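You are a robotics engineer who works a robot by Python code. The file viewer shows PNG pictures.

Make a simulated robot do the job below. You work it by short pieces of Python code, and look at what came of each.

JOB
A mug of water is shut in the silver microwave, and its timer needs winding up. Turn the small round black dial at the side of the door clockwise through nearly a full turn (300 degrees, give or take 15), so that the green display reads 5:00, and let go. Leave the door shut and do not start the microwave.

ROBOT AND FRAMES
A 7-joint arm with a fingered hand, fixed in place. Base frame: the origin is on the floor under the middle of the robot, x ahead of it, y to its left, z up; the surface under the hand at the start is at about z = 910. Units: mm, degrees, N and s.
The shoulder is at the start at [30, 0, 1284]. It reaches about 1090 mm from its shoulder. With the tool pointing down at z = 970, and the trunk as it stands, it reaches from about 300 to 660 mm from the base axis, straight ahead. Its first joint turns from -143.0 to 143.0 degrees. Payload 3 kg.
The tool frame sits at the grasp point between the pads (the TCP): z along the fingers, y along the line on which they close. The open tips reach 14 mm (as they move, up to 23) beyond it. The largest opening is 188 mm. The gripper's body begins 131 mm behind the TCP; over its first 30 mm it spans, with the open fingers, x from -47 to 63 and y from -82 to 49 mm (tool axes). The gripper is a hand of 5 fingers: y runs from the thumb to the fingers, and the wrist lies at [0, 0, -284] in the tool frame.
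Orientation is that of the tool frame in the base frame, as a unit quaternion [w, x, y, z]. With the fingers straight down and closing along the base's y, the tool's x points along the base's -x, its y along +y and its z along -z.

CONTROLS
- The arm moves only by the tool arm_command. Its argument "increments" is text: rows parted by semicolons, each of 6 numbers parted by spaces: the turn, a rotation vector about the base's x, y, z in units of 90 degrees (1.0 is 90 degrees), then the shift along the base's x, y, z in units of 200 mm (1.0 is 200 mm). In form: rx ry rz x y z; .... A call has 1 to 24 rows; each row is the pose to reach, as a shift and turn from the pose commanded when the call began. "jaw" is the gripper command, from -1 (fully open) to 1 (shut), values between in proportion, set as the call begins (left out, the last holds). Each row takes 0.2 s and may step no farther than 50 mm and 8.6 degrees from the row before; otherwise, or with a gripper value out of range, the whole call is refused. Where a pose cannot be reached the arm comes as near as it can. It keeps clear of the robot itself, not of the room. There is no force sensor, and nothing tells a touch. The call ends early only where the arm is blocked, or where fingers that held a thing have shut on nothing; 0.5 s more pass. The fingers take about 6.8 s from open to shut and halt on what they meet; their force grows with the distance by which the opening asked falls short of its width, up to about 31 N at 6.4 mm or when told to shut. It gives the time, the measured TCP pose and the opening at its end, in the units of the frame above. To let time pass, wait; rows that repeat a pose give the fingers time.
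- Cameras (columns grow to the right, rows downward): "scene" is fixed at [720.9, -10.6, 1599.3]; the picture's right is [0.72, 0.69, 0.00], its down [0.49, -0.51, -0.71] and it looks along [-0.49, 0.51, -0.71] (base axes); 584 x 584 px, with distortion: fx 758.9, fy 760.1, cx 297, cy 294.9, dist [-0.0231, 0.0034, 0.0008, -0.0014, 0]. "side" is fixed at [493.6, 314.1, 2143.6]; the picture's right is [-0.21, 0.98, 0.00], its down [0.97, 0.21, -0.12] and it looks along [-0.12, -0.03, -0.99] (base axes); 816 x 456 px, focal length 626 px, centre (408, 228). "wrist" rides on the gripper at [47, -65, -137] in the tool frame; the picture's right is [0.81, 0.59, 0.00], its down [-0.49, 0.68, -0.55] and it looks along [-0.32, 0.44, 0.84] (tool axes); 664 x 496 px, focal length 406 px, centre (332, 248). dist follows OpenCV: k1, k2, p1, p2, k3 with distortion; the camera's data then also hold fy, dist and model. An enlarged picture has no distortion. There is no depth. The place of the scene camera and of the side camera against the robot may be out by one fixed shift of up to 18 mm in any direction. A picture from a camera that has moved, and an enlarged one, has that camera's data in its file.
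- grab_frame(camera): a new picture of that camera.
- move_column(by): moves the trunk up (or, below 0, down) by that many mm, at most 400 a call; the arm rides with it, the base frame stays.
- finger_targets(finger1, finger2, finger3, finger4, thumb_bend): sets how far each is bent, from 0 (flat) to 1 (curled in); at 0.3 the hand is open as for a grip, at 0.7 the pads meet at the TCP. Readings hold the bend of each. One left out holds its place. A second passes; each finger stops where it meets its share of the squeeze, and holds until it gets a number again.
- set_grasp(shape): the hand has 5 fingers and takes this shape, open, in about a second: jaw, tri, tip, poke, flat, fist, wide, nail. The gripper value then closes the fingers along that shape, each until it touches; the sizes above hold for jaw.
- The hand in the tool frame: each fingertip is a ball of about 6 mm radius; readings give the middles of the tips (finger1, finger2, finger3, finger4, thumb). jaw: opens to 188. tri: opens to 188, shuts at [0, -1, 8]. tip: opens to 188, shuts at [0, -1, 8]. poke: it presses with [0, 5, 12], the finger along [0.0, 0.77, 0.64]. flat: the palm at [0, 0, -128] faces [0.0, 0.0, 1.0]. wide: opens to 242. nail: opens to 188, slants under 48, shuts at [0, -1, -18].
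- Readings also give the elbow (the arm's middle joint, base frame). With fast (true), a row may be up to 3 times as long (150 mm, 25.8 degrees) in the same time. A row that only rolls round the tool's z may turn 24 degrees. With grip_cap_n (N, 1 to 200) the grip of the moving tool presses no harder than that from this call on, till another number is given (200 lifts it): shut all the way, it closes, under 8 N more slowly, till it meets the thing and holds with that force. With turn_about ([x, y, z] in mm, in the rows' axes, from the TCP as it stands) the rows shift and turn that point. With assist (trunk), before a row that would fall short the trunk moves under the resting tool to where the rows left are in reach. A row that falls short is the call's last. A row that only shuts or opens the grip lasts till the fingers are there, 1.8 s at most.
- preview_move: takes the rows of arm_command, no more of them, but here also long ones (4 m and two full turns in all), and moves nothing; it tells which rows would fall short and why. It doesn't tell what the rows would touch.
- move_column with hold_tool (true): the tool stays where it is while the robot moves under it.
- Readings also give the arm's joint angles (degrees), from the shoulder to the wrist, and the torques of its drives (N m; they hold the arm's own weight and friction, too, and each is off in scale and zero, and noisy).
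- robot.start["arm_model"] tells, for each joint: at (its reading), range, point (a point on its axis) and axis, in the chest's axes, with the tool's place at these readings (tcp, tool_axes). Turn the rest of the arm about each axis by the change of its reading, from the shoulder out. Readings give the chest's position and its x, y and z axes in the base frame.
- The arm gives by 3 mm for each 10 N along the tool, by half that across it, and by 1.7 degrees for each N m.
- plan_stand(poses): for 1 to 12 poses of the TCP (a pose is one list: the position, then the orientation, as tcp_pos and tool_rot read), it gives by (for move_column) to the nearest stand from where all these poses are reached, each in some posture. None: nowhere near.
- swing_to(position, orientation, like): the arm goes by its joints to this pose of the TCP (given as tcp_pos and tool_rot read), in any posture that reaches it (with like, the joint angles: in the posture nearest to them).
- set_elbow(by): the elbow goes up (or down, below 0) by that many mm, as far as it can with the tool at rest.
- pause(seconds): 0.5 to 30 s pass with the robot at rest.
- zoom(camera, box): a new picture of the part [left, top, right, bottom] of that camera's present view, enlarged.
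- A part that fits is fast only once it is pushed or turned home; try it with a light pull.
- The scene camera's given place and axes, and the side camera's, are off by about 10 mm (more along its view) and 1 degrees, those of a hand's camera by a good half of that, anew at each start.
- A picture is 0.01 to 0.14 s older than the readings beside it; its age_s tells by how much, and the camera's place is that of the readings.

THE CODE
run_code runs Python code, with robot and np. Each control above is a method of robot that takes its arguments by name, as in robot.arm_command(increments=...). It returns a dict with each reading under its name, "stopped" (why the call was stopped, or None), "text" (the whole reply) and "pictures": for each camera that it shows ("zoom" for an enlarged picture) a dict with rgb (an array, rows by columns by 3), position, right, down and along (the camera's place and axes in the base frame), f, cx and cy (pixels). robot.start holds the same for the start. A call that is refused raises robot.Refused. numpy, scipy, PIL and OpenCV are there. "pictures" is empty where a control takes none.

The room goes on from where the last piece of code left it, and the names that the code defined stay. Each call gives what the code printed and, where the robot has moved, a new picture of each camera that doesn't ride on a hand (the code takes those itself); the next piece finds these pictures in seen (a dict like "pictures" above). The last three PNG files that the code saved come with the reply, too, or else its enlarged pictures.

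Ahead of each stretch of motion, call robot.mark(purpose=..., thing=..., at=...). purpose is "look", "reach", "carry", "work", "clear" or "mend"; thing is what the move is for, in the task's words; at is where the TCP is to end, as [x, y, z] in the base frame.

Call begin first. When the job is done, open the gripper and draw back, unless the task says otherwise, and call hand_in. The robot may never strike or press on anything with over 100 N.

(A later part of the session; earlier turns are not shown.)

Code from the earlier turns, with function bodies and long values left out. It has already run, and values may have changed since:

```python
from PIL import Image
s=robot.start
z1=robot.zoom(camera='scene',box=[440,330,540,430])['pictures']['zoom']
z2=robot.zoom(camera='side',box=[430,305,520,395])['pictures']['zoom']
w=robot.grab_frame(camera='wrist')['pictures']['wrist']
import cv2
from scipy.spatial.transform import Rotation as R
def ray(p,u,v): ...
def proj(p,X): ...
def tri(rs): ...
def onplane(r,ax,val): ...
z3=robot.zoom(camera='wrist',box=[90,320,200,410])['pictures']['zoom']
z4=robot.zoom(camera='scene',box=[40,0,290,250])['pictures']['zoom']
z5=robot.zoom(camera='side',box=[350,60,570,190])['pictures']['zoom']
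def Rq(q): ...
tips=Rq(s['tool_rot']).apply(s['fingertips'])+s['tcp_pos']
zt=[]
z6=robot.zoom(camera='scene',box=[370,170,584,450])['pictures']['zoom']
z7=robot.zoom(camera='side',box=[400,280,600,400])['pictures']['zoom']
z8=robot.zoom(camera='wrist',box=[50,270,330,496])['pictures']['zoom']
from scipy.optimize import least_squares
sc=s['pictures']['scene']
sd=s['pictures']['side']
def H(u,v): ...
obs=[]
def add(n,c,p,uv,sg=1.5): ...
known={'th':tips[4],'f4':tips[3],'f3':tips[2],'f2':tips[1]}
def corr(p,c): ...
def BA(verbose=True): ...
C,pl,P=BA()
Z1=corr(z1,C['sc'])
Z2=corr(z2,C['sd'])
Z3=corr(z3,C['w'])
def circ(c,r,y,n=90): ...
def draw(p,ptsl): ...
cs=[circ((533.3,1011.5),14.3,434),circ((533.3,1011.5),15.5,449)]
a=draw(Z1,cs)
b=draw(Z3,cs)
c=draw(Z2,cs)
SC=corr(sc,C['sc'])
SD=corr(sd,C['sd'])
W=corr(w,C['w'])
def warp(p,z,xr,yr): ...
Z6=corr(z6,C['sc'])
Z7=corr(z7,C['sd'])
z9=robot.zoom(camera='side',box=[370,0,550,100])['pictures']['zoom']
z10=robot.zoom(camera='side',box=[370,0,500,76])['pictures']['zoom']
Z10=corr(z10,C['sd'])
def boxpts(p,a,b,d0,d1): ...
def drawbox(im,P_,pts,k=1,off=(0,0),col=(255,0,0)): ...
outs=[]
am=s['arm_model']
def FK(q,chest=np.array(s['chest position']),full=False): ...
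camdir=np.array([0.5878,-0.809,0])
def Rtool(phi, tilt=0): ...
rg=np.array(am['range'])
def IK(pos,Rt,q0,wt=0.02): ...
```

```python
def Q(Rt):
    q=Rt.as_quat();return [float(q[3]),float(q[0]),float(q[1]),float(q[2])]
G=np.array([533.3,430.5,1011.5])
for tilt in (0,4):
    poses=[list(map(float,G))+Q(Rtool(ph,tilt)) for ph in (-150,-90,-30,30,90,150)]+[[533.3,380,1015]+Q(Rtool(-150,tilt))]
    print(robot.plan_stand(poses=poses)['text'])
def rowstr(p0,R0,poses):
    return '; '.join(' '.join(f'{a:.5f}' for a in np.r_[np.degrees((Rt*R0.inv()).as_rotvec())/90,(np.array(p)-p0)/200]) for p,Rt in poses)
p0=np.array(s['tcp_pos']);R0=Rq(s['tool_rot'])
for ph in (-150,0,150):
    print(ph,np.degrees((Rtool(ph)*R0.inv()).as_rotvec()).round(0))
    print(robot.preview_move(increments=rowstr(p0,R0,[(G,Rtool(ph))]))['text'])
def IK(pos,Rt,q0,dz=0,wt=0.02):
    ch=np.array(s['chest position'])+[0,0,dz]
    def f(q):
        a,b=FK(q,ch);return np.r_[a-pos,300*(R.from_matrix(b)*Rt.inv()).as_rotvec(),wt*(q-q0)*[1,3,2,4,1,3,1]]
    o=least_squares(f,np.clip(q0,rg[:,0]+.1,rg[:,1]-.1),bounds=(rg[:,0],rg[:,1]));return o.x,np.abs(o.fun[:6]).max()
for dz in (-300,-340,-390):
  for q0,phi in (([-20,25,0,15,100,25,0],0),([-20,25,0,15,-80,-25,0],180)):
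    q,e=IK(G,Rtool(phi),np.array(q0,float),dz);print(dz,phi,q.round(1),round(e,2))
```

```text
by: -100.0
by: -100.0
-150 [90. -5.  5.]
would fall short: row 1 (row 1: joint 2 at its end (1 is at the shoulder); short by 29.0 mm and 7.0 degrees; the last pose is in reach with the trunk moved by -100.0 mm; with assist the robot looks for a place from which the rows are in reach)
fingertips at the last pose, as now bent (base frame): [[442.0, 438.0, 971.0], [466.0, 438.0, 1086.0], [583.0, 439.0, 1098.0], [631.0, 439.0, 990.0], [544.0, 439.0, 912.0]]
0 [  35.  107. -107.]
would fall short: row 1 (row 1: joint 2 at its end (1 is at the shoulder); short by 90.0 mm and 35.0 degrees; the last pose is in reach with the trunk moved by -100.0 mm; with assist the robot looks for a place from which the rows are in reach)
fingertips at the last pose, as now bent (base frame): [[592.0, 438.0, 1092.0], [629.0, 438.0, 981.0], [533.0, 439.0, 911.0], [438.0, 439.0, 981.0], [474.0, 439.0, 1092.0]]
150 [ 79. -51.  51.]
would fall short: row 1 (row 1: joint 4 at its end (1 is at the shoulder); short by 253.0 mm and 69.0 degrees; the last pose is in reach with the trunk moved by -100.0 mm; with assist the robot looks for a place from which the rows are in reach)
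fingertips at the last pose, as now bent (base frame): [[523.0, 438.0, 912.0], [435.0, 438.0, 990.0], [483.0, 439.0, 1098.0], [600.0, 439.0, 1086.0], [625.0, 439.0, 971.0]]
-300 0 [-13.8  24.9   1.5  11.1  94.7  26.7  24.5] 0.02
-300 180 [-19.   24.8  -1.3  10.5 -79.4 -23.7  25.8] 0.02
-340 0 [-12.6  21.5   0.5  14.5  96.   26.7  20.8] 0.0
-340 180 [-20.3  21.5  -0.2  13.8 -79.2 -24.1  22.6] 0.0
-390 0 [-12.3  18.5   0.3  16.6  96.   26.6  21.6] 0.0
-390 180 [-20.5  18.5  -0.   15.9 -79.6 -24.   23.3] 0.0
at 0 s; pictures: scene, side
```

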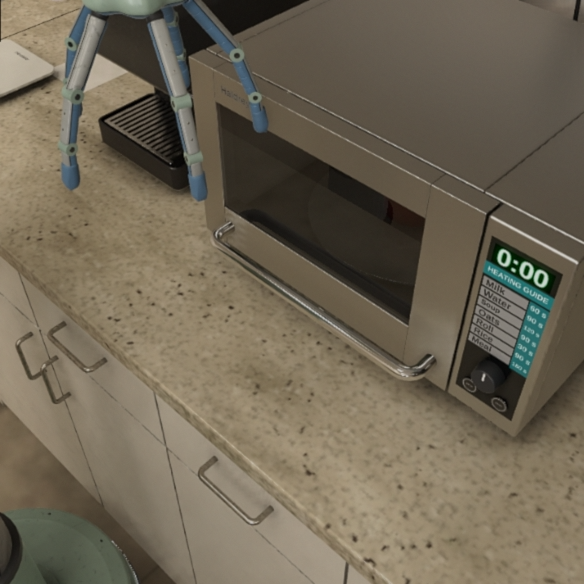

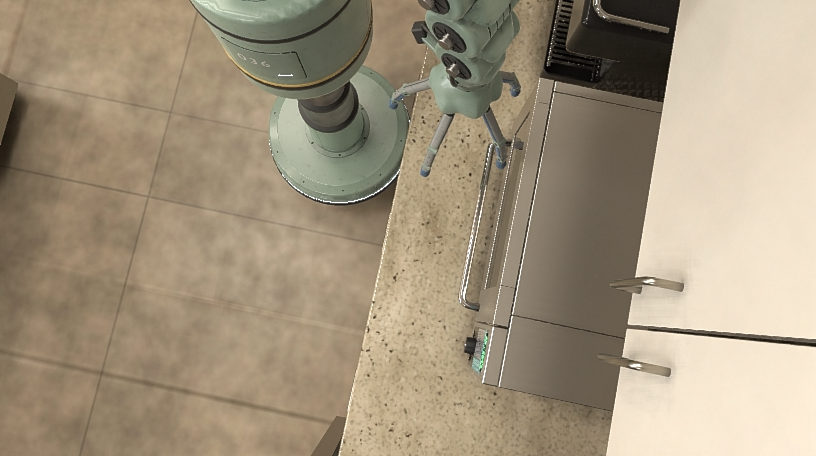

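```python
def rot(ax,deg): return R.from_rotvec(np.radians(deg)*np.array(ax,float)).as_matrix()
def FK2(q,chz,full=False):
    p=np.array([30.2,-0.4,chz]);M=rot([0,0,-1],q[0]);L=60.6;pts=[p.copy()]
    seq=[([0,1,0],q[1],L)]*3+[([1,0,0],q[2],L)]*2+[([0,1,0],q[3],L)]*4+[([0,0,1],q[4],57.6)]+[([0,1,0],q[5],60)]*3+[([0,0,1],q[6],223.9)]
    for ax,a,l in seq:
        M=M@rot(ax,a);p=p+M[:,2]*l;pts.append(p.copy())
    M=M@rot([0,0,1],90)
    return (p,M,np.array(pts)) if full else (p,M)
print(FK2(am['at'],1368.5))
def IK2(pos,Rt,q0,chz,wt=0.02,q3=None):
    def f(q):
        a,b=FK2(q,chz);return np.r_[a-pos,300*(R.from_matrix(b)*Rt.inv()).as_rotvec(),wt*(q-q0)*[1,3,2,4,1,3,1],0 if q3 is None else q[2]-q3]
    o=least_squares(f,np.clip(q0,rg[:,0]+.1,rg[:,1]-.1),bounds=(rg[:,0],rg[:,1]));return o.x,np.abs(o.fun[:6]).max()
for dz in (-100,-130,-160,-200,-250,-300):
  for q0,phi in (([-20,25,0,15,100,25,0],0),([-20,25,0,15,-80,-25,0],180)):
    q,e=IK2(G,Rtool(phi),np.array(q0,float),1368.5+dz);print(dz,phi,q.round(1),round(e,2))
for q3 in (-20,-10,0,10,20):
    q,e=IK2(G,Rtool(0),np.array([-20,25,0,15,100,25,0.]),1368.5-170,q3=q3);print(q3,q.round(1),round(e,2))
```

```text
(array([ 188.87031473,  335.0217049 , 1186.89716792]), array([[-9.99999791e-01, -5.38372082e-05, -6.43625879e-04],
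       [-5.36817404e-05,  9.99999969e-01, -2.41564684e-04],
       [ 6.43638864e-04, -2.41530083e-04, -9.99999764e-01]]))
-100 0 [-10.7  34.9   2.   11.5  96.4  29.2  -6.5] 0.01
-100 180 [-10.7  34.9   2.   11.5 -83.6 -29.2  -6.5] 0.01
-130 0 [-10.3  32.7   1.9  13.4  96.   29.1  -7.9] 0.0
-130 180 [-10.3  32.7   1.9  13.4 -84.  -29.1  -7.9] 0.0
-160 0 [-10.   30.7   1.8  15.1  95.7  29.1  -8.6] 0.0
-160 180 [-10.   30.7   1.8  15.1 -84.3 -29.1  -8.6] 0.0
-200 0 [-9.9 28.3  1.8 16.8 95.3 28.9 -8.4] 0.0
-200 180 [ -9.9  28.3   1.8  16.8 -84.7 -28.9  -8.4] 0.0
-250 0 [-9.8 25.5  2.  18.5 94.8 28.8 -6.9] 0.0
-250 180 [ -9.8  25.5   2.   18.5 -85.2 -28.8  -6.9] 0.0
-300 0 [-9.9 22.9  2.1 19.8 94.2 28.5 -3.9] 0.0
-300 180 [ -9.9  22.9   2.1  19.8 -85.8 -28.5  -3.9] 0.0
-20 [ 20.7  32.4 -19.9  12.1 102.9  25.1  -2.3] 0.01
-10 [  5.6  30.6 -10.   14.7 102.2  27.5  -7.4] 0.0
0 [-7.6 30.1  0.  15.5 96.8 28.8 -8.7] 0.0
10 [-20.7  30.3  10.   15.1  90.8  30.   -7.3] 0.0
20 [-35.   31.1  19.9  13.5  87.1  31.5  -2.8] 0.0
at 0 s; pictures: none, as the robot has not moved
```

```python
from scipy.spatial.transform import Slerp
TILT=4
def path(pA,RA,pB,RB,ctrl,n):
    sl=Slerp([0,1],R.concatenate([RA,RB]));out=[]
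    for i in range(1,n+1):
        t=i/n;u=0.45*t+0.55*(3*t*t-2*t**3)
        out.append(((1-u)**2*pA+2*u*(1-u)*np.array(ctrl)+u*u*pB,sl(min(u,1))))
    return out
PRE=np.array([533.3,392,1014.])
pa=p0+[0,0,-130]
ps=path(pa,R0,PRE,Rtool(-150,TILT),[500,305,1035],24)
q=np.array(am['at'])
camrear=np.array([47.4,-65.2,-139])+26*np.array([0.32,-0.44,-0.84])
for i,(p,Rt) in enumerate(ps):
    q,e=IK2(p,Rt,q,1238.5)
    r=max(28,100-94*max(0,0.2*(i+1)-0.2)/6.8)
    T=np.array(s['fingertips'])*[r/100,r/100,2]
    Tw=Rt.apply(T)+p
    print(i,p.round(0),q.round(0),round(e,1),'tips ymax,zmin',Tw[:,1].max().round(),Tw[:,2].min().round(),'cam',(Rt.apply(camrear)+p).round())
for ph in range(-150,171,40):
    q,e=IK2(G-[0,5,0],Rtool(ph,TILT),q+[0,0,0,0,0,0,40*(ph>-150)],1238.5);print(ph,q.round(1),round(e,2),(Rtool(ph,TILT).apply(camrear)+G).round())
```

```text
0 [ 202.  334. 1057.] [-63.   7.   1.  30.  -2.  12. -27.] 0.0 tips ymax,zmin 415.0 1036.0 cam [ 146.  252. 1214.]
1 [ 218.  333. 1055.] [-60.   7.   2.  31.  -3.  11. -30.] 0.0 tips ymax,zmin 412.0 1031.0 cam [ 162.  243. 1209.]
2 [ 237.  331. 1054.] [-56.   7.   3.  31.  -5.   9. -33.] 0.0 tips ymax,zmin 409.0 1025.0 cam [ 180.  234. 1203.]
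3 [ 257.  330. 1052.] [-52.   7.   5.  32.  -7.   8. -37.] 0.0 tips ymax,zmin 406.0 1019.0 cam [ 200.  224. 1195.]
4 [ 279.  329. 1051.] [-47.   7.   7.  32.  -9.   7. -42.] 0.0 tips ymax,zmin 403.0 1012.0 cam [ 221.  214. 1186.]
5 [ 301.  328. 1049.] [-43.   8.  10.  32. -12.   5. -47.] 0.0 tips ymax,zmin 400.0 1005.0 cam [ 243.  204. 1175.]
6 [ 324.  327. 1047.] [-38.   8.  13.  32. -15.   5. -52.] 0.0 tips ymax,zmin 396.0 999.0 cam [ 266.  194. 1163.]
7 [ 347.  328. 1044.] [-34.   9.  17.  32. -18.   4. -59.] 0.0 tips ymax,zmin 393.0 993.0 cam [ 288.  185. 1150.]
8 [ 369.  328. 1042.] [-32.  10.  21.  31. -21.   4. -66.] 0.0 tips ymax,zmin 391.0 987.0 cam [ 311.  178. 1136.]
9 [ 391.  330. 1040.] [-30.  11.  27.  30. -24.   5. -74.] 0.0 tips ymax,zmin 388.0 982.0 cam [ 332.  172. 1120.]
10 [ 411.  332. 1038.] [-32.  12.  33.  29. -24.   6. -84.] 0.0 tips ymax,zmin 386.0 977.0 cam [ 353.  167. 1104.]
11 [ 431.  334. 1035.] [ -33.   13.   36.   27.  -10.    8. -103.] 0.0 tips ymax,zmin 385.0 973.0 cam [ 372.  165. 1087.]
12 [ 448.  338. 1033.] [ -34.   15.   36.   25.    9.   10. -123.] 0.0 tips ymax,zmin 385.0 970.0 cam [ 390.  164. 1069.]
13 [ 464.  342. 1031.] [ -35.   16.   36.   23.   22.   13. -135.] 0.0 tips ymax,zmin 385.0 968.0 cam [ 406.  165. 1051.]
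14 [ 478.  346. 1029.] [ -37.   18.   36.   21.   32.   16. -143.] 0.0 tips ymax,zmin 385.0 967.0 cam [ 420.  169. 1034.]
15 [ 490.  351. 1026.] [ -39.   21.   36.   19.   41.   20. -148.] 0.0 tips ymax,zmin 386.0 966.0 cam [ 433.  174. 1017.]
16 [ 500.  356. 1024.] [ -40.   23.   34.   18.   50.   23. -152.] 0.0 tips ymax,zmin 388.0 966.0 cam [ 444.  180. 1001.]
17 [ 509.  362. 1022.] [ -40.   26.   32.   17.   58.   26. -154.] 0.0 tips ymax,zmin 390.0 967.0 cam [453. 188. 985.]
18 [ 516.  368. 1021.] [ -40.   28.   30.   16.   66.   28. -155.] 0.0 tips ymax,zmin 393.0 968.0 cam [461. 197. 971.]
19 [ 522.  373. 1019.] [ -38.   30.   28.   15.   73.   30. -156.] 0.0 tips ymax,zmin 396.0 970.0 cam [467. 206. 958.]
20 [ 526.  379. 1017.] [ -37.   31.   26.   14.   80.   32. -156.] 0.0 tips ymax,zmin 399.0 972.0 cam [472. 215. 947.]
21 [ 529.  384. 1016.] [ -36.   33.   24.   13.   85.   33. -156.] 0.0 tips ymax,zmin 402.0 974.0 cam [476. 223. 937.]
22 [ 532.  388. 1015.] [ -35.   34.   22.   13.   89.   34. -155.] 0.0 tips ymax,zmin 407.0 976.0 cam [478. 231. 929.]
23 [ 533.  392. 1014.] [ -34.   35.   20.   12.   93.   34. -155.] 0.0 tips ymax,zmin 411.0 979.0 cam [480. 238. 922.]
-150 [ -35.8   34.9   18.9   11.8   97.3   33.4 -154.2] 0.0 [480. 277. 920.]
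-110 [ -38.1   33.7   20.9   13.1   94.8   32.4 -116.5] 0.0 [434. 277. 975.]
-70 [-39.2  32.6  22.1  13.7  91.2  31.4 -76.4] 0.0 [ 434.  277. 1048.]
-30 [-38.6  32.3  21.9  13.2  88.2  30.9 -34.1] 0.0 [ 480.  277. 1103.]
10 [-36.6  32.8  20.3  12.   87.3  31.3   9.3] 0.0 [ 552.  277. 1116.]
50 [-33.9  34.   18.1  10.4  88.9  32.2  52.3] 0.0 [ 614.  277. 1079.]
90 [-31.6  35.2  16.3   9.3  92.2  33.   93.6] 0.0 [ 639.  277. 1011.]
130 [-30.9  35.9  15.7   9.2  95.5  33.5 132.4] 0.0 [614. 277. 944.]
170 [-32.4  35.7  16.5  10.3  97.4  33.6 169.1] 0.0 [552. 277. 907.]
at 0 s; pictures: none, as the robot has not moved
```

```python
def Rtool(phi,tilt=0):
    R0_=R.from_rotvec([0,np.radians(-36),0])*R.from_matrix(np.array([[1,0,0],[0,0,-1],[0,1,0]]).T)
    return R.from_rotvec([0,np.radians(phi),0])*R.from_rotvec([np.radians(tilt),0,0])*R0_
CH=1238.5
qB,e=IK2(PRE,Rtool(-150,TILT),np.array([-10,32,0,13,96,29,-158.]),CH);print(qB.round(1),e)
q=qB.copy()
for ph in range(-150,171,40):
    q,e=IK2(G-[0,5,0],Rtool(ph,TILT),q+[0,0,0,0,0,0,40*(ph>-150)],CH);print(ph,q.round(1),round(e,2),(Rtool(ph,TILT).apply(camrear)+G).round())
qA=np.array(am['at'])
prev=(pa,R0)
for i in range(1,25):
    t=i/24;u=0.45*t+0.55*(3*t*t-2*t**3)
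    q=qA+(qB-qA)*u;p,M=FK2(q,CH);Rt=R.from_matrix(M)
    print(i,p.round(),M[:,2].round(2),round(np.linalg.norm(p-prev[0])),round(np.degrees((Rt*prev[1].inv()).magnitude()),1));prev=(p,Rt)
```

```text
[  -4.6   31.5    1.    13.8   88.9   28.9 -155.9] 0.0006290804945300815
-150 [  -7.9   32.     0.5   13.3   92.4   28.2 -154.8] 0.0 [492. 263. 939.]
-110 [  -7.6   33.3    0.6   11.4   91.6   29.2 -111.6] 0.0 [455. 263. 983.]
-70 [ -7.5  34.5   0.6  10.4  93.1  29.9 -71.2] 0.0 [ 455.  263. 1040.]
-30 [ -7.4  34.7   0.4  10.9  95.8  30.2 -34. ] 0.0 [ 492.  263. 1084.]
10 [-7.5 34.1  0.3 12.6 98.5 30.1  1.3] 0.0 [ 548.  263. 1094.]
50 [ -7.9  32.9   0.4  14.5 100.4  29.5  37. ] 0.0 [ 597.  263. 1065.]
90 [ -8.2  31.7   0.4  15.8 100.5  28.6  75.3] 0.0 [ 617.  263. 1011.]
130 [ -8.1  31.    0.3  16.   98.7  27.9 116.7] 0.0 [597. 263. 958.]
170 [ -7.7  31.1   0.2  15.   95.4  27.6 160.6] 0.0 [548. 263. 929.]
1 [ 189.  334. 1052.] [-0.03 -0.01 -1.  ] 6 1.9
2 [ 190.  333. 1045.] [-0.07 -0.02 -1.  ] 6 2.2
3 [ 190.  333. 1038.] [-0.11 -0.02 -0.99] 7 2.6
4 [ 190.  333. 1031.] [-0.16 -0.02 -0.99] 8 3.0
5 [ 190.  336. 1023.] [-0.22 -0.01 -0.97] 8 3.4
6 [ 190.  340. 1015.] [-0.28  0.   -0.96] 9 3.9
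7 [ 191.  346. 1008.] [-0.35  0.04 -0.94] 10 4.3
8 [ 194.  355. 1001.] [-0.41  0.08 -0.91] 11 4.7
9 [199. 365. 996.] [-0.47  0.14 -0.87] 13 5.1
10 [207. 378. 991.] [-0.51  0.21 -0.83] 15 5.5
11 [218. 391. 988.] [-0.55  0.28 -0.79] 18 5.9
12 [233. 405. 986.] [-0.57  0.37 -0.73] 20 6.3
13 [252. 418. 986.] [-0.58  0.46 -0.67] 23 6.6
14 [275. 429. 986.] [-0.56  0.55 -0.61] 26 6.9
15 [301. 438. 987.] [-0.54  0.64 -0.55] 28 7.1
16 [330. 444. 990.] [-0.5   0.72 -0.48] 29 7.2
17 [360. 446. 993.] [-0.45  0.79 -0.41] 30 7.2
18 [390. 445. 996.] [-0.38  0.85 -0.35] 31 7.1
19 [421. 440. 999.] [-0.32  0.9  -0.29] 31 6.9
20 [ 449.  433. 1003.] [-0.25  0.94 -0.23] 30 6.6
21 [ 475.  423. 1006.] [-0.19  0.97 -0.18] 28 6.1
22 [ 498.  412. 1009.] [-0.13  0.98 -0.13] 26 5.5
23 [ 518.  402. 1012.] [-0.08  0.99 -0.09] 22 4.8
24 [ 533.  392. 1014.] [-0.03  1.   -0.06] 18 3.9
at 0 s; pictures: none, as the robot has not moved
```

```python
def path2(pA,RA,pB,RB,ctrl,n,lean):
    sl=Slerp([0,1],R.concatenate([RA,RB]));out=[]
    for i in range(1,n+1):
        t=i/n;u=min(1,0.45*t+0.55*(3*t*t-2*t**3))
        Rt=sl(u);zt_=Rt.apply([0,0,1]);ax=np.cross(zt_,[-1,0,0])
        out.append(((1-u)**2*pA+2*u*(1-u)*np.array(ctrl)+u*u*pB,R.from_rotvec(ax*np.radians(lean)*4*u*(1-u))*Rt))
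    return out
for lean in (15,22):
    ps=path2(pa,R0,PRE,Rtool(-150,TILT),[470,320,1035],24,lean)
    q=np.array(am['at']);prev=(pa,R0)
    for i,(p,Rt) in enumerate(ps):
        q,e=IK2(p,Rt,q,CH)
        r=max(28,100-94*max(0,0.2*(i+1)-0.2)/6.8)
        Tw=Rt.apply(np.array(s['fingertips'])*[r/100,r/100,2])+p
        if i%2: print(i,p.round(0),q.round(0),round(e,1),'tips',Tw[:,1].max().round(),Tw[:,2].min().round(),'cam',(Rt.apply(camrear)+p).round(),round(np.degrees((Rt*prev[1].inv()).magnitude()),1))
        prev=(p,Rt)
    print(robot.preview_move(increments=rowstr(pa,R0,ps))['text'])
```

```text
1 [ 215.  334. 1055.] [-59.   8.   3.  30.  -3.  12. -32.] 0.0 tips 414.0 1031.0 cam [ 167.  245. 1212.] 2.7
3 [ 251.  333. 1052.] [-51.   8.   8.  30.  -6.  11. -43.] 0.0 tips 410.0 1020.0 cam [ 213.  228. 1202.] 3.5
5 [ 292.  333. 1049.] [-44.  10.  14.  28.  -8.  11. -56.] 0.0 tips 407.0 1007.0 cam [ 264.  209. 1185.] 4.1
7 [ 335.  334. 1044.] [-40.  11.  20.  26.  -8.  13. -72.] 0.0 tips 405.0 995.0 cam [ 316.  191. 1163.] 4.5
9 [ 377.  337. 1040.] [-41.  14.  26.  23.  -2.  16. -90.] 0.0 tips 403.0 984.0 cam [ 365.  177. 1135.] 4.6
11 [ 416.  342. 1035.] [ -42.   17.   29.   19.   10.   20. -108.] 0.0 tips 402.0 975.0 cam [ 407.  168. 1103.] 4.7
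13 [ 449.  349. 1031.] [ -42.   21.   28.   16.   26.   24. -122.] 0.0 tips 401.0 970.0 cam [ 441.  166. 1070.] 4.7
15 [ 478.  357. 1026.] [ -39.   24.   27.   13.   41.   27. -132.] 0.0 tips 402.0 967.0 cam [ 465.  171. 1036.] 4.5
17 [ 500.  367. 1022.] [ -37.   27.   25.   12.   55.   29. -138.] 0.0 tips 403.0 967.0 cam [ 481.  182. 1005.] 4.2
19 [ 516.  377. 1019.] [ -35.   30.   24.   12.   67.   31. -143.] 0.0 tips 405.0 969.0 cam [489. 196. 978.] 3.8
21 [ 527.  385. 1016.] [ -34.   32.   22.   11.   77.   32. -147.] 0.0 tips 408.0 972.0 cam [492. 212. 957.] 3.1
23 [ 533.  392. 1014.] [ -34.   33.   21.   11.   84.   33. -150.] 0.0 tips 411.0 977.0 cam [492. 225. 942.] 2.2
every row is in reach
fingertips at the last pose, as now bent (base frame): [[442.0, 394.0, 1103.0], [466.0, 402.0, 1218.0], [583.0, 407.0, 1230.0], [631.0, 402.0, 1122.0], [543.0, 394.0, 1044.0]]
1 [ 215.  334. 1055.] [-58.   8.   4.  30.  -3.  12. -33.] 0.0 tips 414.0 1031.0 cam [ 171.  245. 1213.] 3.2
3 [ 251.  333. 1052.] [-50.   9.   9.  29.  -5.  12. -46.] 0.0 tips 411.0 1019.0 cam [ 221.  228. 1204.] 4.0
5 [ 292.  333. 1049.] [-44.  11.  15.  27.  -6.  14. -61.] 0.0 tips 408.0 1007.0 cam [ 277.  208. 1187.] 4.5
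7 [ 335.  334. 1044.] [-42.  13.  21.  23.  -3.  17. -78.] 0.0 tips 407.0 995.0 cam [ 333.  190. 1164.] 4.7
9 [ 377.  337. 1040.] [-42.  16.  24.  19.   6.  21. -95.] 0.0 tips 406.0 984.0 cam [ 385.  176. 1135.] 4.8
11 [ 416.  342. 1035.] [ -40.   20.   24.   15.   20.   25. -110.] 0.0 tips 405.0 975.0 cam [ 428.  168. 1103.] 4.7
13 [ 449.  349. 1031.] [ -37.   24.   22.   13.   33.   28. -120.] 0.0 tips 404.0 970.0 cam [ 461.  167. 1070.] 4.7
15 [ 478.  357. 1026.] [ -34.   27.   21.   11.   46.   30. -127.] 0.0 tips 404.0 967.0 cam [ 482.  171. 1036.] 4.7
17 [ 500.  367. 1022.] [ -32.   29.   20.   10.   58.   31. -134.] 0.0 tips 404.0 967.0 cam [ 494.  181. 1005.] 4.5
19 [ 516.  377. 1019.] [ -32.   31.   20.   10.   68.   32. -140.] 0.0 tips 406.0 969.0 cam [497. 195. 978.] 4.2
21 [ 527.  385. 1016.] [ -32.   32.   20.   11.   77.   32. -146.] 0.0 tips 409.0 972.0 cam [495. 211. 957.] 3.5
23 [ 533.  392. 1014.] [ -33.   33.   20.   12.   84.   33. -150.] 0.0 tips 411.0 977.0 cam [492. 225. 942.] 2.5
every row is in reach
fingertips at the last pose, as now bent (base frame): [[442.0, 394.0, 1103.0], [466.0, 402.0, 1218.0], [583.0, 407.0, 1230.0], [631.0, 402.0, 1122.0], [543.0, 394.0, 1044.0]]
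at 0 s; pictures: scene, side
```

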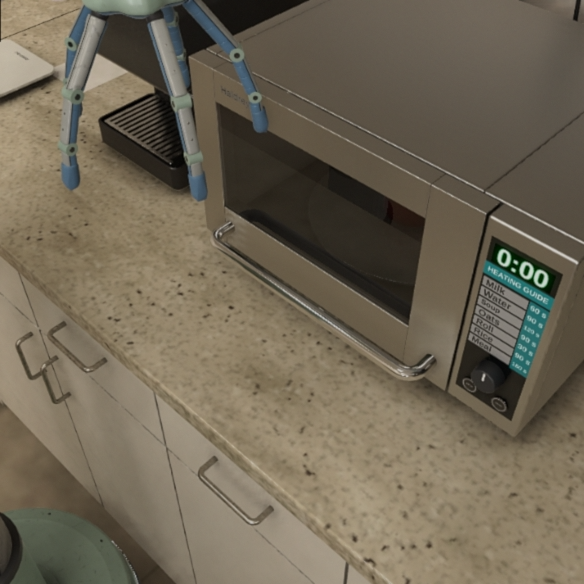

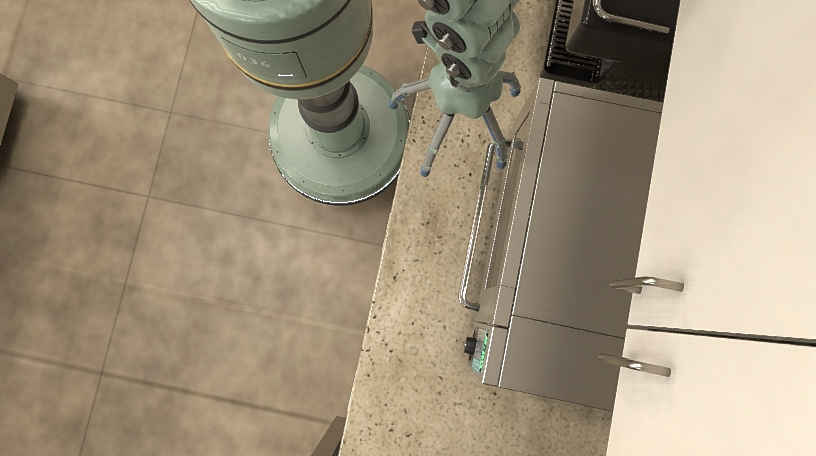

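```python
pa=p0+[0,0,-160]
ps=path2(pa,R0,PRE,Rtool(-150,TILT),[480,310,1045],24,15)
def dh(X): return np.linalg.norm(X-np.c_[np.clip(X[:,0],120,465),np.clip(X[:,1],415,449),np.full(len(X),973)],axis=1).min()-7.5-7
m=[]
for i,(p,Rt) in enumerate(ps):
    r=max(28,100-94*max(0,0.2*(i+1)-0.2)/6.8)
    Tw=Rt.apply(np.array(s['fingertips'])*[r/100,r/100,2])+p
    m.append((dh(Tw),Tw[:,2].min()-7-914))
print(np.min(m,0))
assert np.min(m)>20
robot.mark(purpose='reach',thing='timer dial of the microwave',at=[533,425,1011])
r1=robot.move_column(by=-160);print(r1['text'])
w1=robot.grab_frame(camera='wrist')['pictures']['wrist'];Image.fromarray(w1['rgb']).save('w1.png')
pa=np.array(r1['tcp_pos']);Ra=Rq(r1['tool_rot'])
ps=path2(pa,Ra,PRE,Rtool(-150,TILT),[480,310,1045],24,15)
full=ps[1::2]+[(G-[0,5,0],Rtool(ph,TILT)) for ph in range(-150,171,32)]
print(robot.preview_move(increments=rowstr(pa,Ra,full))['text'])
```

```text
[24.76642006 47.51023805]
time: 2.5
tcp_pos: [189.8, 334.8, 1027.9]
tool_rot: [0.001, 0.0, 1.0, 0.0]
width: 187.7
shape: jaw
bend: [0.3, 0.3, 0.3, 0.3, 0.3]
fingertips: [[94.9, -31.0, 8.4], [58.6, 80.7, 8.5], [-59.0, 80.8, 8.3], [-94.8, -30.8, 8.3], [0.1, -99.9, 8.4]]
joint angles: [-64.8, 7.7, 0.3, 29.7, -0.7, 12.7, -24.9]
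joint torques: [0.01, -8.23, -0.23, -2.46, 0.06, 0.11, -0.07]
elbow: [139.9, 237.5, 1514.6]
trunk travel left (down, up): [-232.0, 258.0]
chest position: [1.9, 0.7, 1209.8]
chest axes: [[1.0, 0.0, 0.0], [0.0, 1.0, -0.0001], [0.0, 0.0001, 1.0]]
would fall short: row 19 (row 19: joint 2 at its end (1 is at the shoulder); short by 1.0 mm and 307.0 degrees; another posture of the arm reaches the last pose; with assist the robot looks for a place from which the rows are in reach)
fingertips at the last pose, as now bent (base frame): [[489.0, 428.0, 921.0], [433.0, 436.0, 1024.0], [515.0, 441.0, 1109.0], [621.0, 436.0, 1057.0], [604.0, 428.0, 941.0]]
at 2 s; pictures: scene, side, w1.png
```

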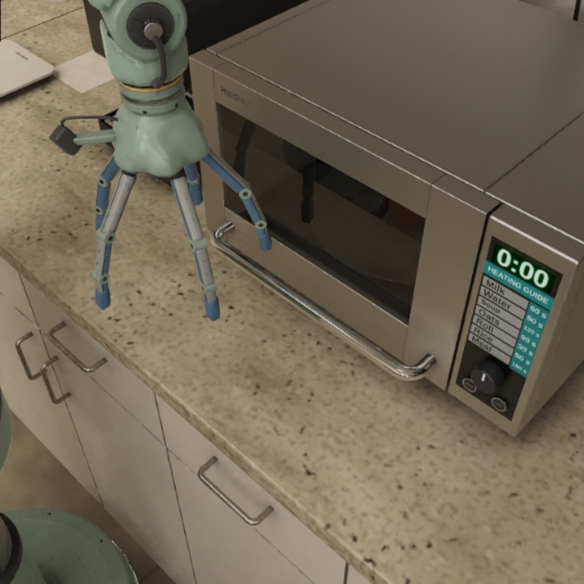

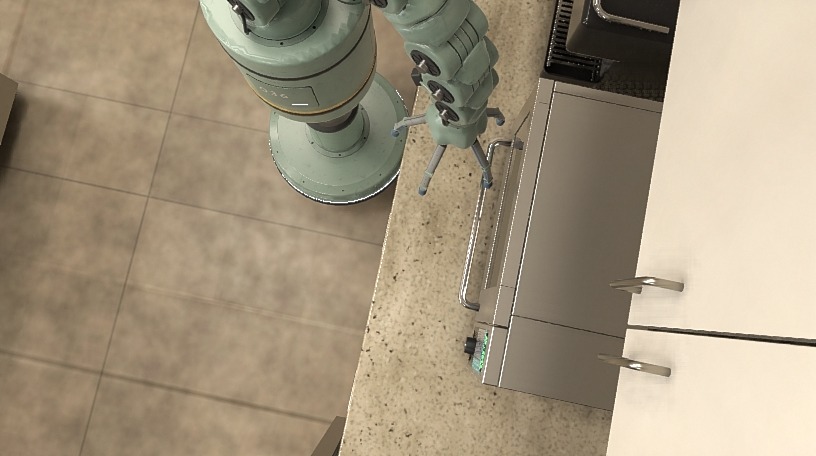

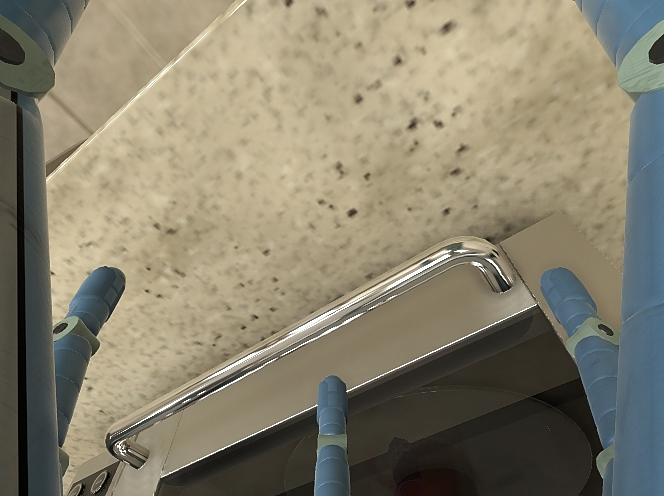

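```python
def rowstr(p0,R0,poses):
    out=[];pv=np.zeros(3)
    for p,Rt in poses:
        v=np.degrees((Rt*R0.inv()).as_rotvec());n=np.linalg.norm(v)
        if n>1e-6:
            v=min([v,v-360*v/n],key=lambda a:np.linalg.norm(a-pv))
        pv=v
        out.append(' '.join(f'{a:.5f}' for a in np.r_[v/90,(np.array(p)-p0)/200]))
    return '; '.join(out)
print(robot.preview_move(increments=rowstr(pa,Ra,full))['text'])
za=robot.zoom(camera='scene',box=[40,90,290,340])['pictures']['zoom'];ZA=corr(za,C['sc'])
zb=robot.zoom(camera='side',box=[350,70,570,200])['pictures']['zoom'];ZB=corr(zb,C['sd'])
tips1=Ra.apply(r1['fingertips'])+pa
extra=[w1['position'],Ra.apply(camrear)+pa]
Image.fromarray(draw(ZA,[tips1,extra])).resize((1168,1168)).save('a.png');Image.fromarray(draw(ZB,[tips1,extra])).save('b.png')
W1=corr(w1,C['w'])
for n in ('Dbl','Dwbl','Dwbr','stop'): print(n,proj(W1,P[n]))
```

```text
every row is in reach
fingertips at the last pose, as now bent (base frame): [[489.0, 428.0, 921.0], [433.0, 436.0, 1024.0], [515.0, 441.0, 1109.0], [621.0, 436.0, 1057.0], [604.0, 428.0, 941.0]]
Dbl [560.00606541 215.91751556]
Dwbl [540.30516044 307.50045873]
Dwbr [160.0951039  481.72059991]
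stop [ 97.62605016 485.34957009]
at 2 s; pictures: scene, side, a.png, b.png
```

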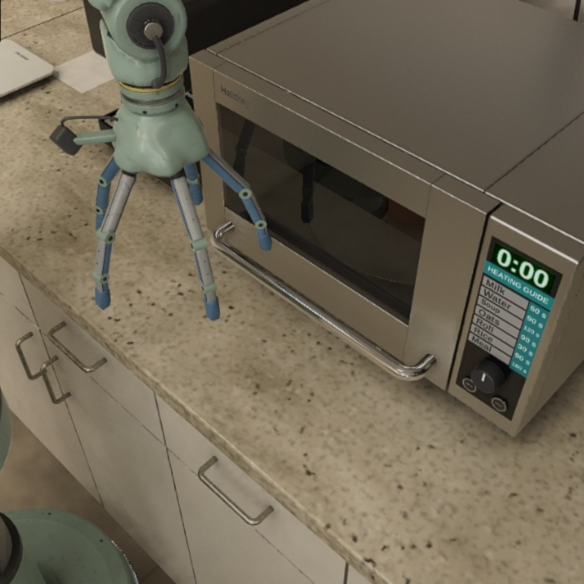

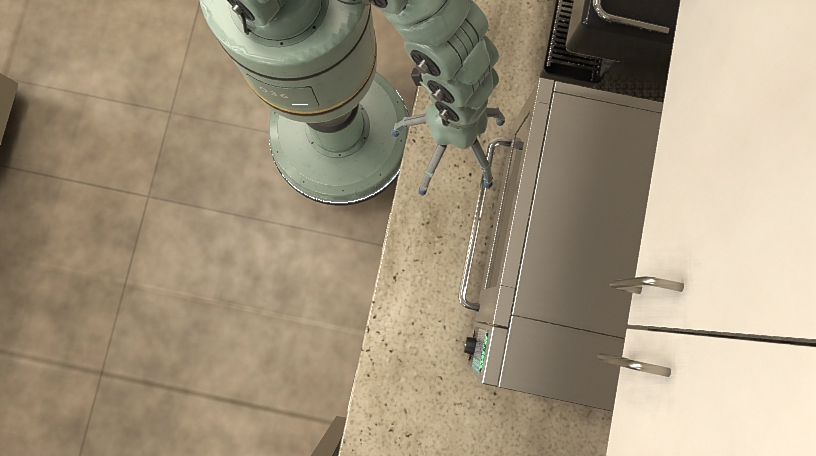

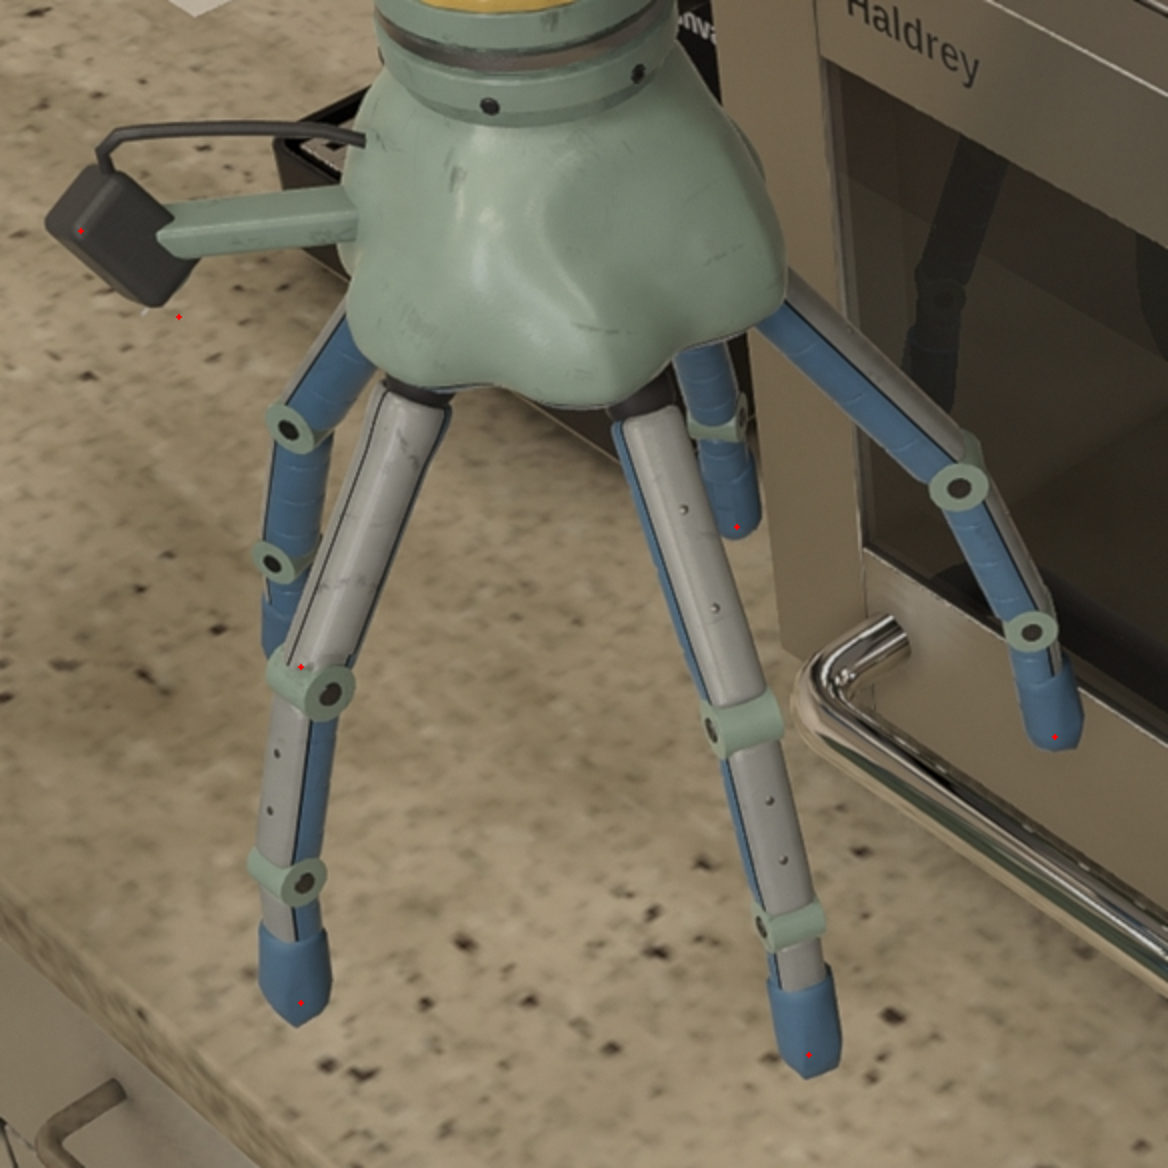

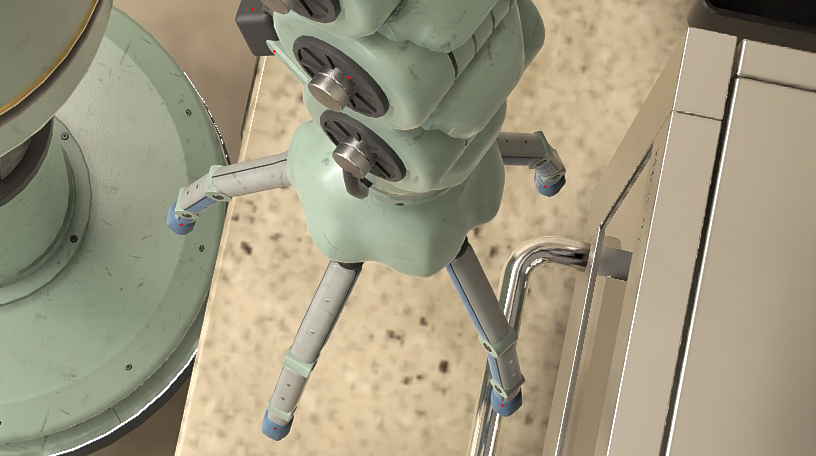

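```python
robot.mark(purpose='reach',thing='timer dial of the microwave',at=[533,425,1011])
r2=robot.arm_command(increments=rowstr(pa,Ra,ps),jaw=0.53);print(r2['text'])
w2=robot.grab_frame(camera='wrist')['pictures']['wrist'];W2=corr(w2,C['w'])
p2=np.array(r2['tcp_pos']);R2=Rq(r2['tool_rot']);tips2=R2.apply(r2['fingertips'])+p2
print(tips2.round(1),np.degrees((R2*Rtool(-150,TILT).inv()).as_rotvec()))
Image.fromarray(draw(W2,cs+[tips2,[P[n] for n in P]])).resize((1328,992),Image.LANCZOS).save('a.png')
```

```text
time: 7.8
tcp_pos: [531.7, 392.6, 1012.6]
tool_rot: [0.024, -0.049, 0.725, 0.686]
width: 43.1
shape: jaw
bend: [0.61, 0.61, 0.61, 0.61, 0.61]
fingertips: [[26.2, -9.3, 7.3], [16.3, 23.2, 7.9], [-17.5, 22.5, 8.2], [-26.1, -8.7, 8.6], [-0.3, -27.9, 7.5]]
joint angles: [-40.7, 32.1, 26.2, 11.3, 80.8, 33.3, -146.7]
joint torques: [-0.65, -10.6, 0.89, -2.03, 1.82, 1.01, 0.02]
elbow: [417.0, 60.8, 1190.6]
joints allow a turn about the tool's z of: [320.0, -30.0]
trunk travel left (down, up): [-232.0, 258.0]
chest position: [0.3, 0.8, 1209.3]
chest axes: [[1.0, 0.0, 0.0], [0.0, 1.0, 0.0], [0.0, 0.0, 1.0]]
[[ 506.4  398.4 1000.3]
 [ 512.8  401.1 1033.5]
 [ 546.5  402.6 1036.3]
 [ 558.3  401.7 1006.1]
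 [ 534.7  398.6  984.5]] [ 0.19908126  0.07586778 -0.14367602]
at 8 s; pictures: scene, side, a.png
```

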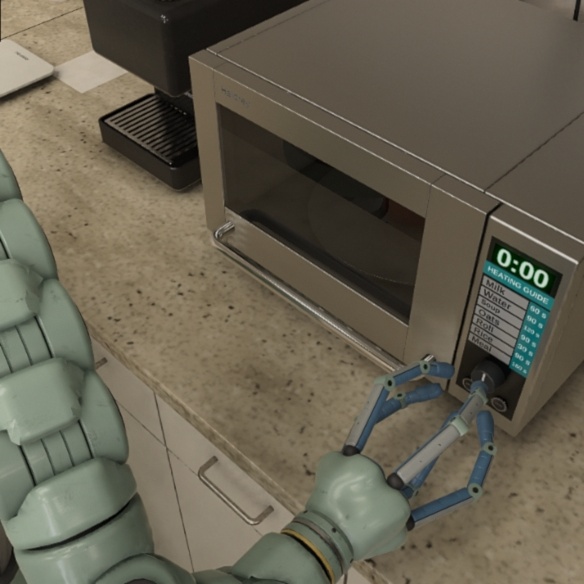

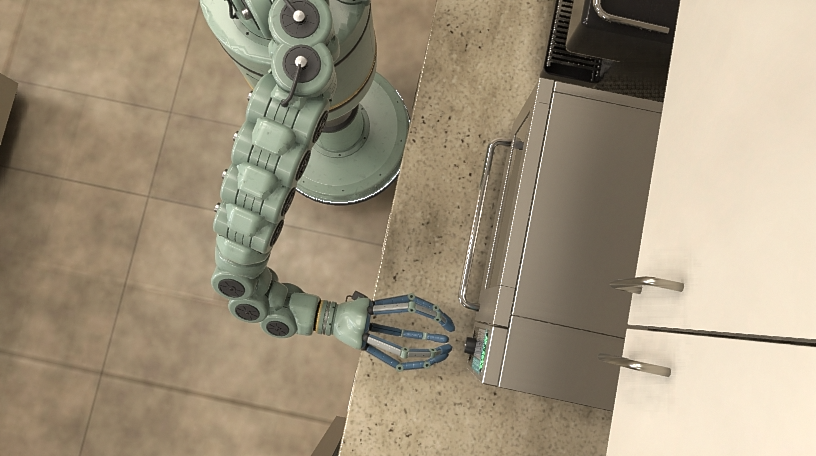

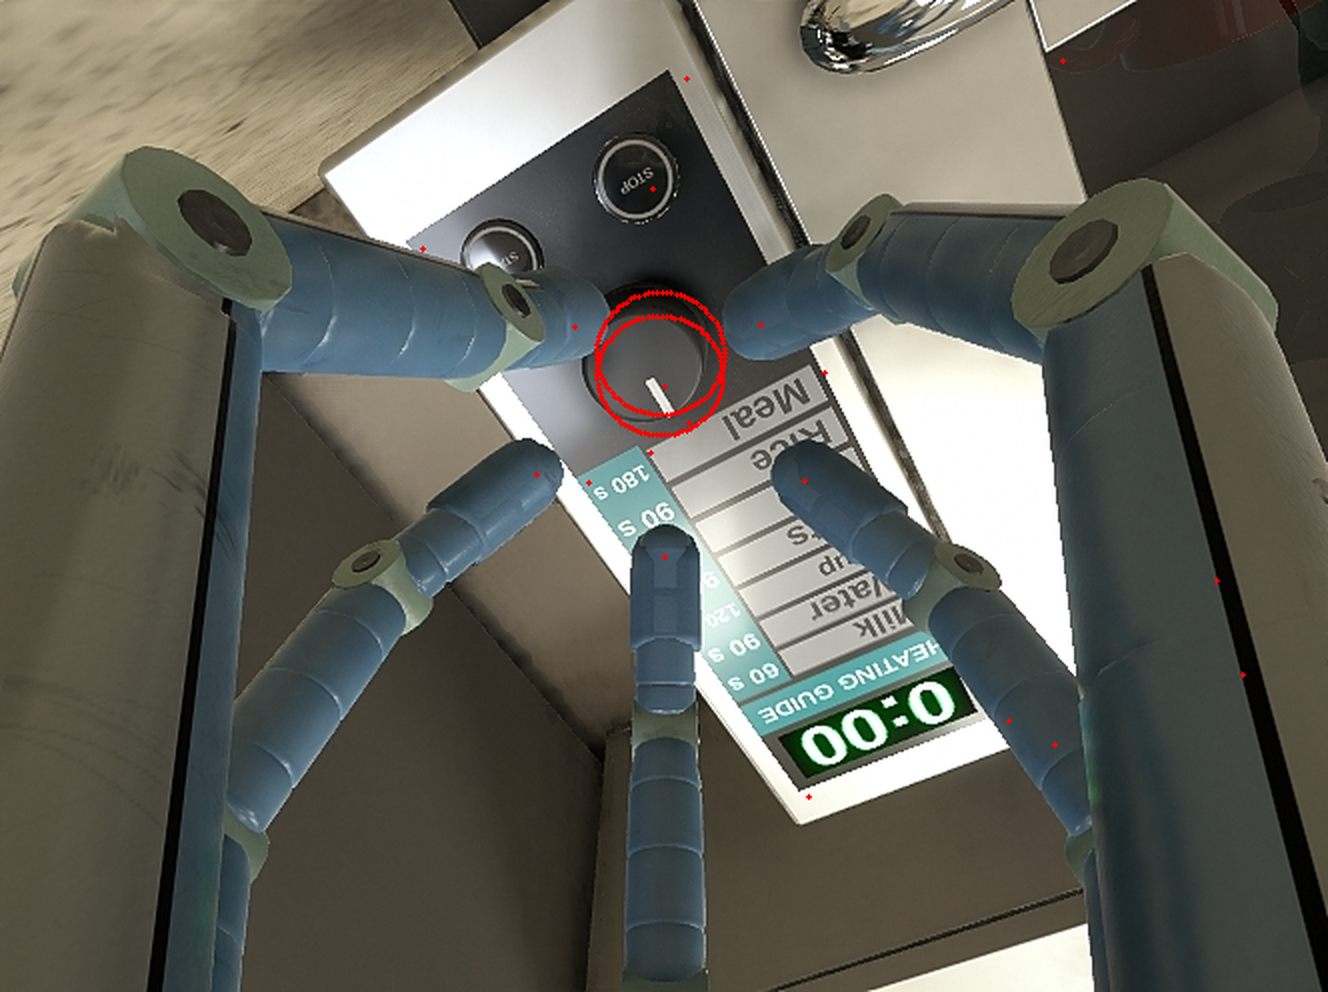

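```python
zc=robot.zoom(camera='scene',box=[410,325,530,445])['pictures']['zoom']
zd=robot.zoom(camera='side',box=[390,305,526,381])['pictures']['zoom']
ze=robot.zoom(camera='wrist',box=[170,20,500,300])['pictures']['zoom']
def drawtips(p,tp,k=2):
    im=cv2.resize(p['rgb'],None,fx=k,fy=k,interpolation=cv2.INTER_CUBIC)
    for t in tp:
        u=(proj(p,t)+0.25)*k;d=(t-p['position'])@p['along'];print(u.round(),end=' ')
        cv2.circle(im,tuple(int(round(a)) for a in u),int(k*6*p['f']/d),(255,0,0),1)
    print();return im
Image.fromarray(drawtips(corr(zc,C['sc']),tips2)).save('a.png')
Image.fromarray(drawtips(corr(zd,C['sd']),tips2)).save('b.png')
Image.fromarray(drawtips(corr(ze,C['w']),tips2)).save('c.png')
```

```text
[267. 667.] [383. 483.] [685. 649.] [726. 909.] [474. 917.] 
[701. 242.] [726. 297.] [692. 534.] [656. 599.] [658. 427.] 
[823. 505.] [903. 779.] [653. 916.] [426. 768.] [496. 509.]
at 8 s; pictures: a.png, b.png, c.png
```

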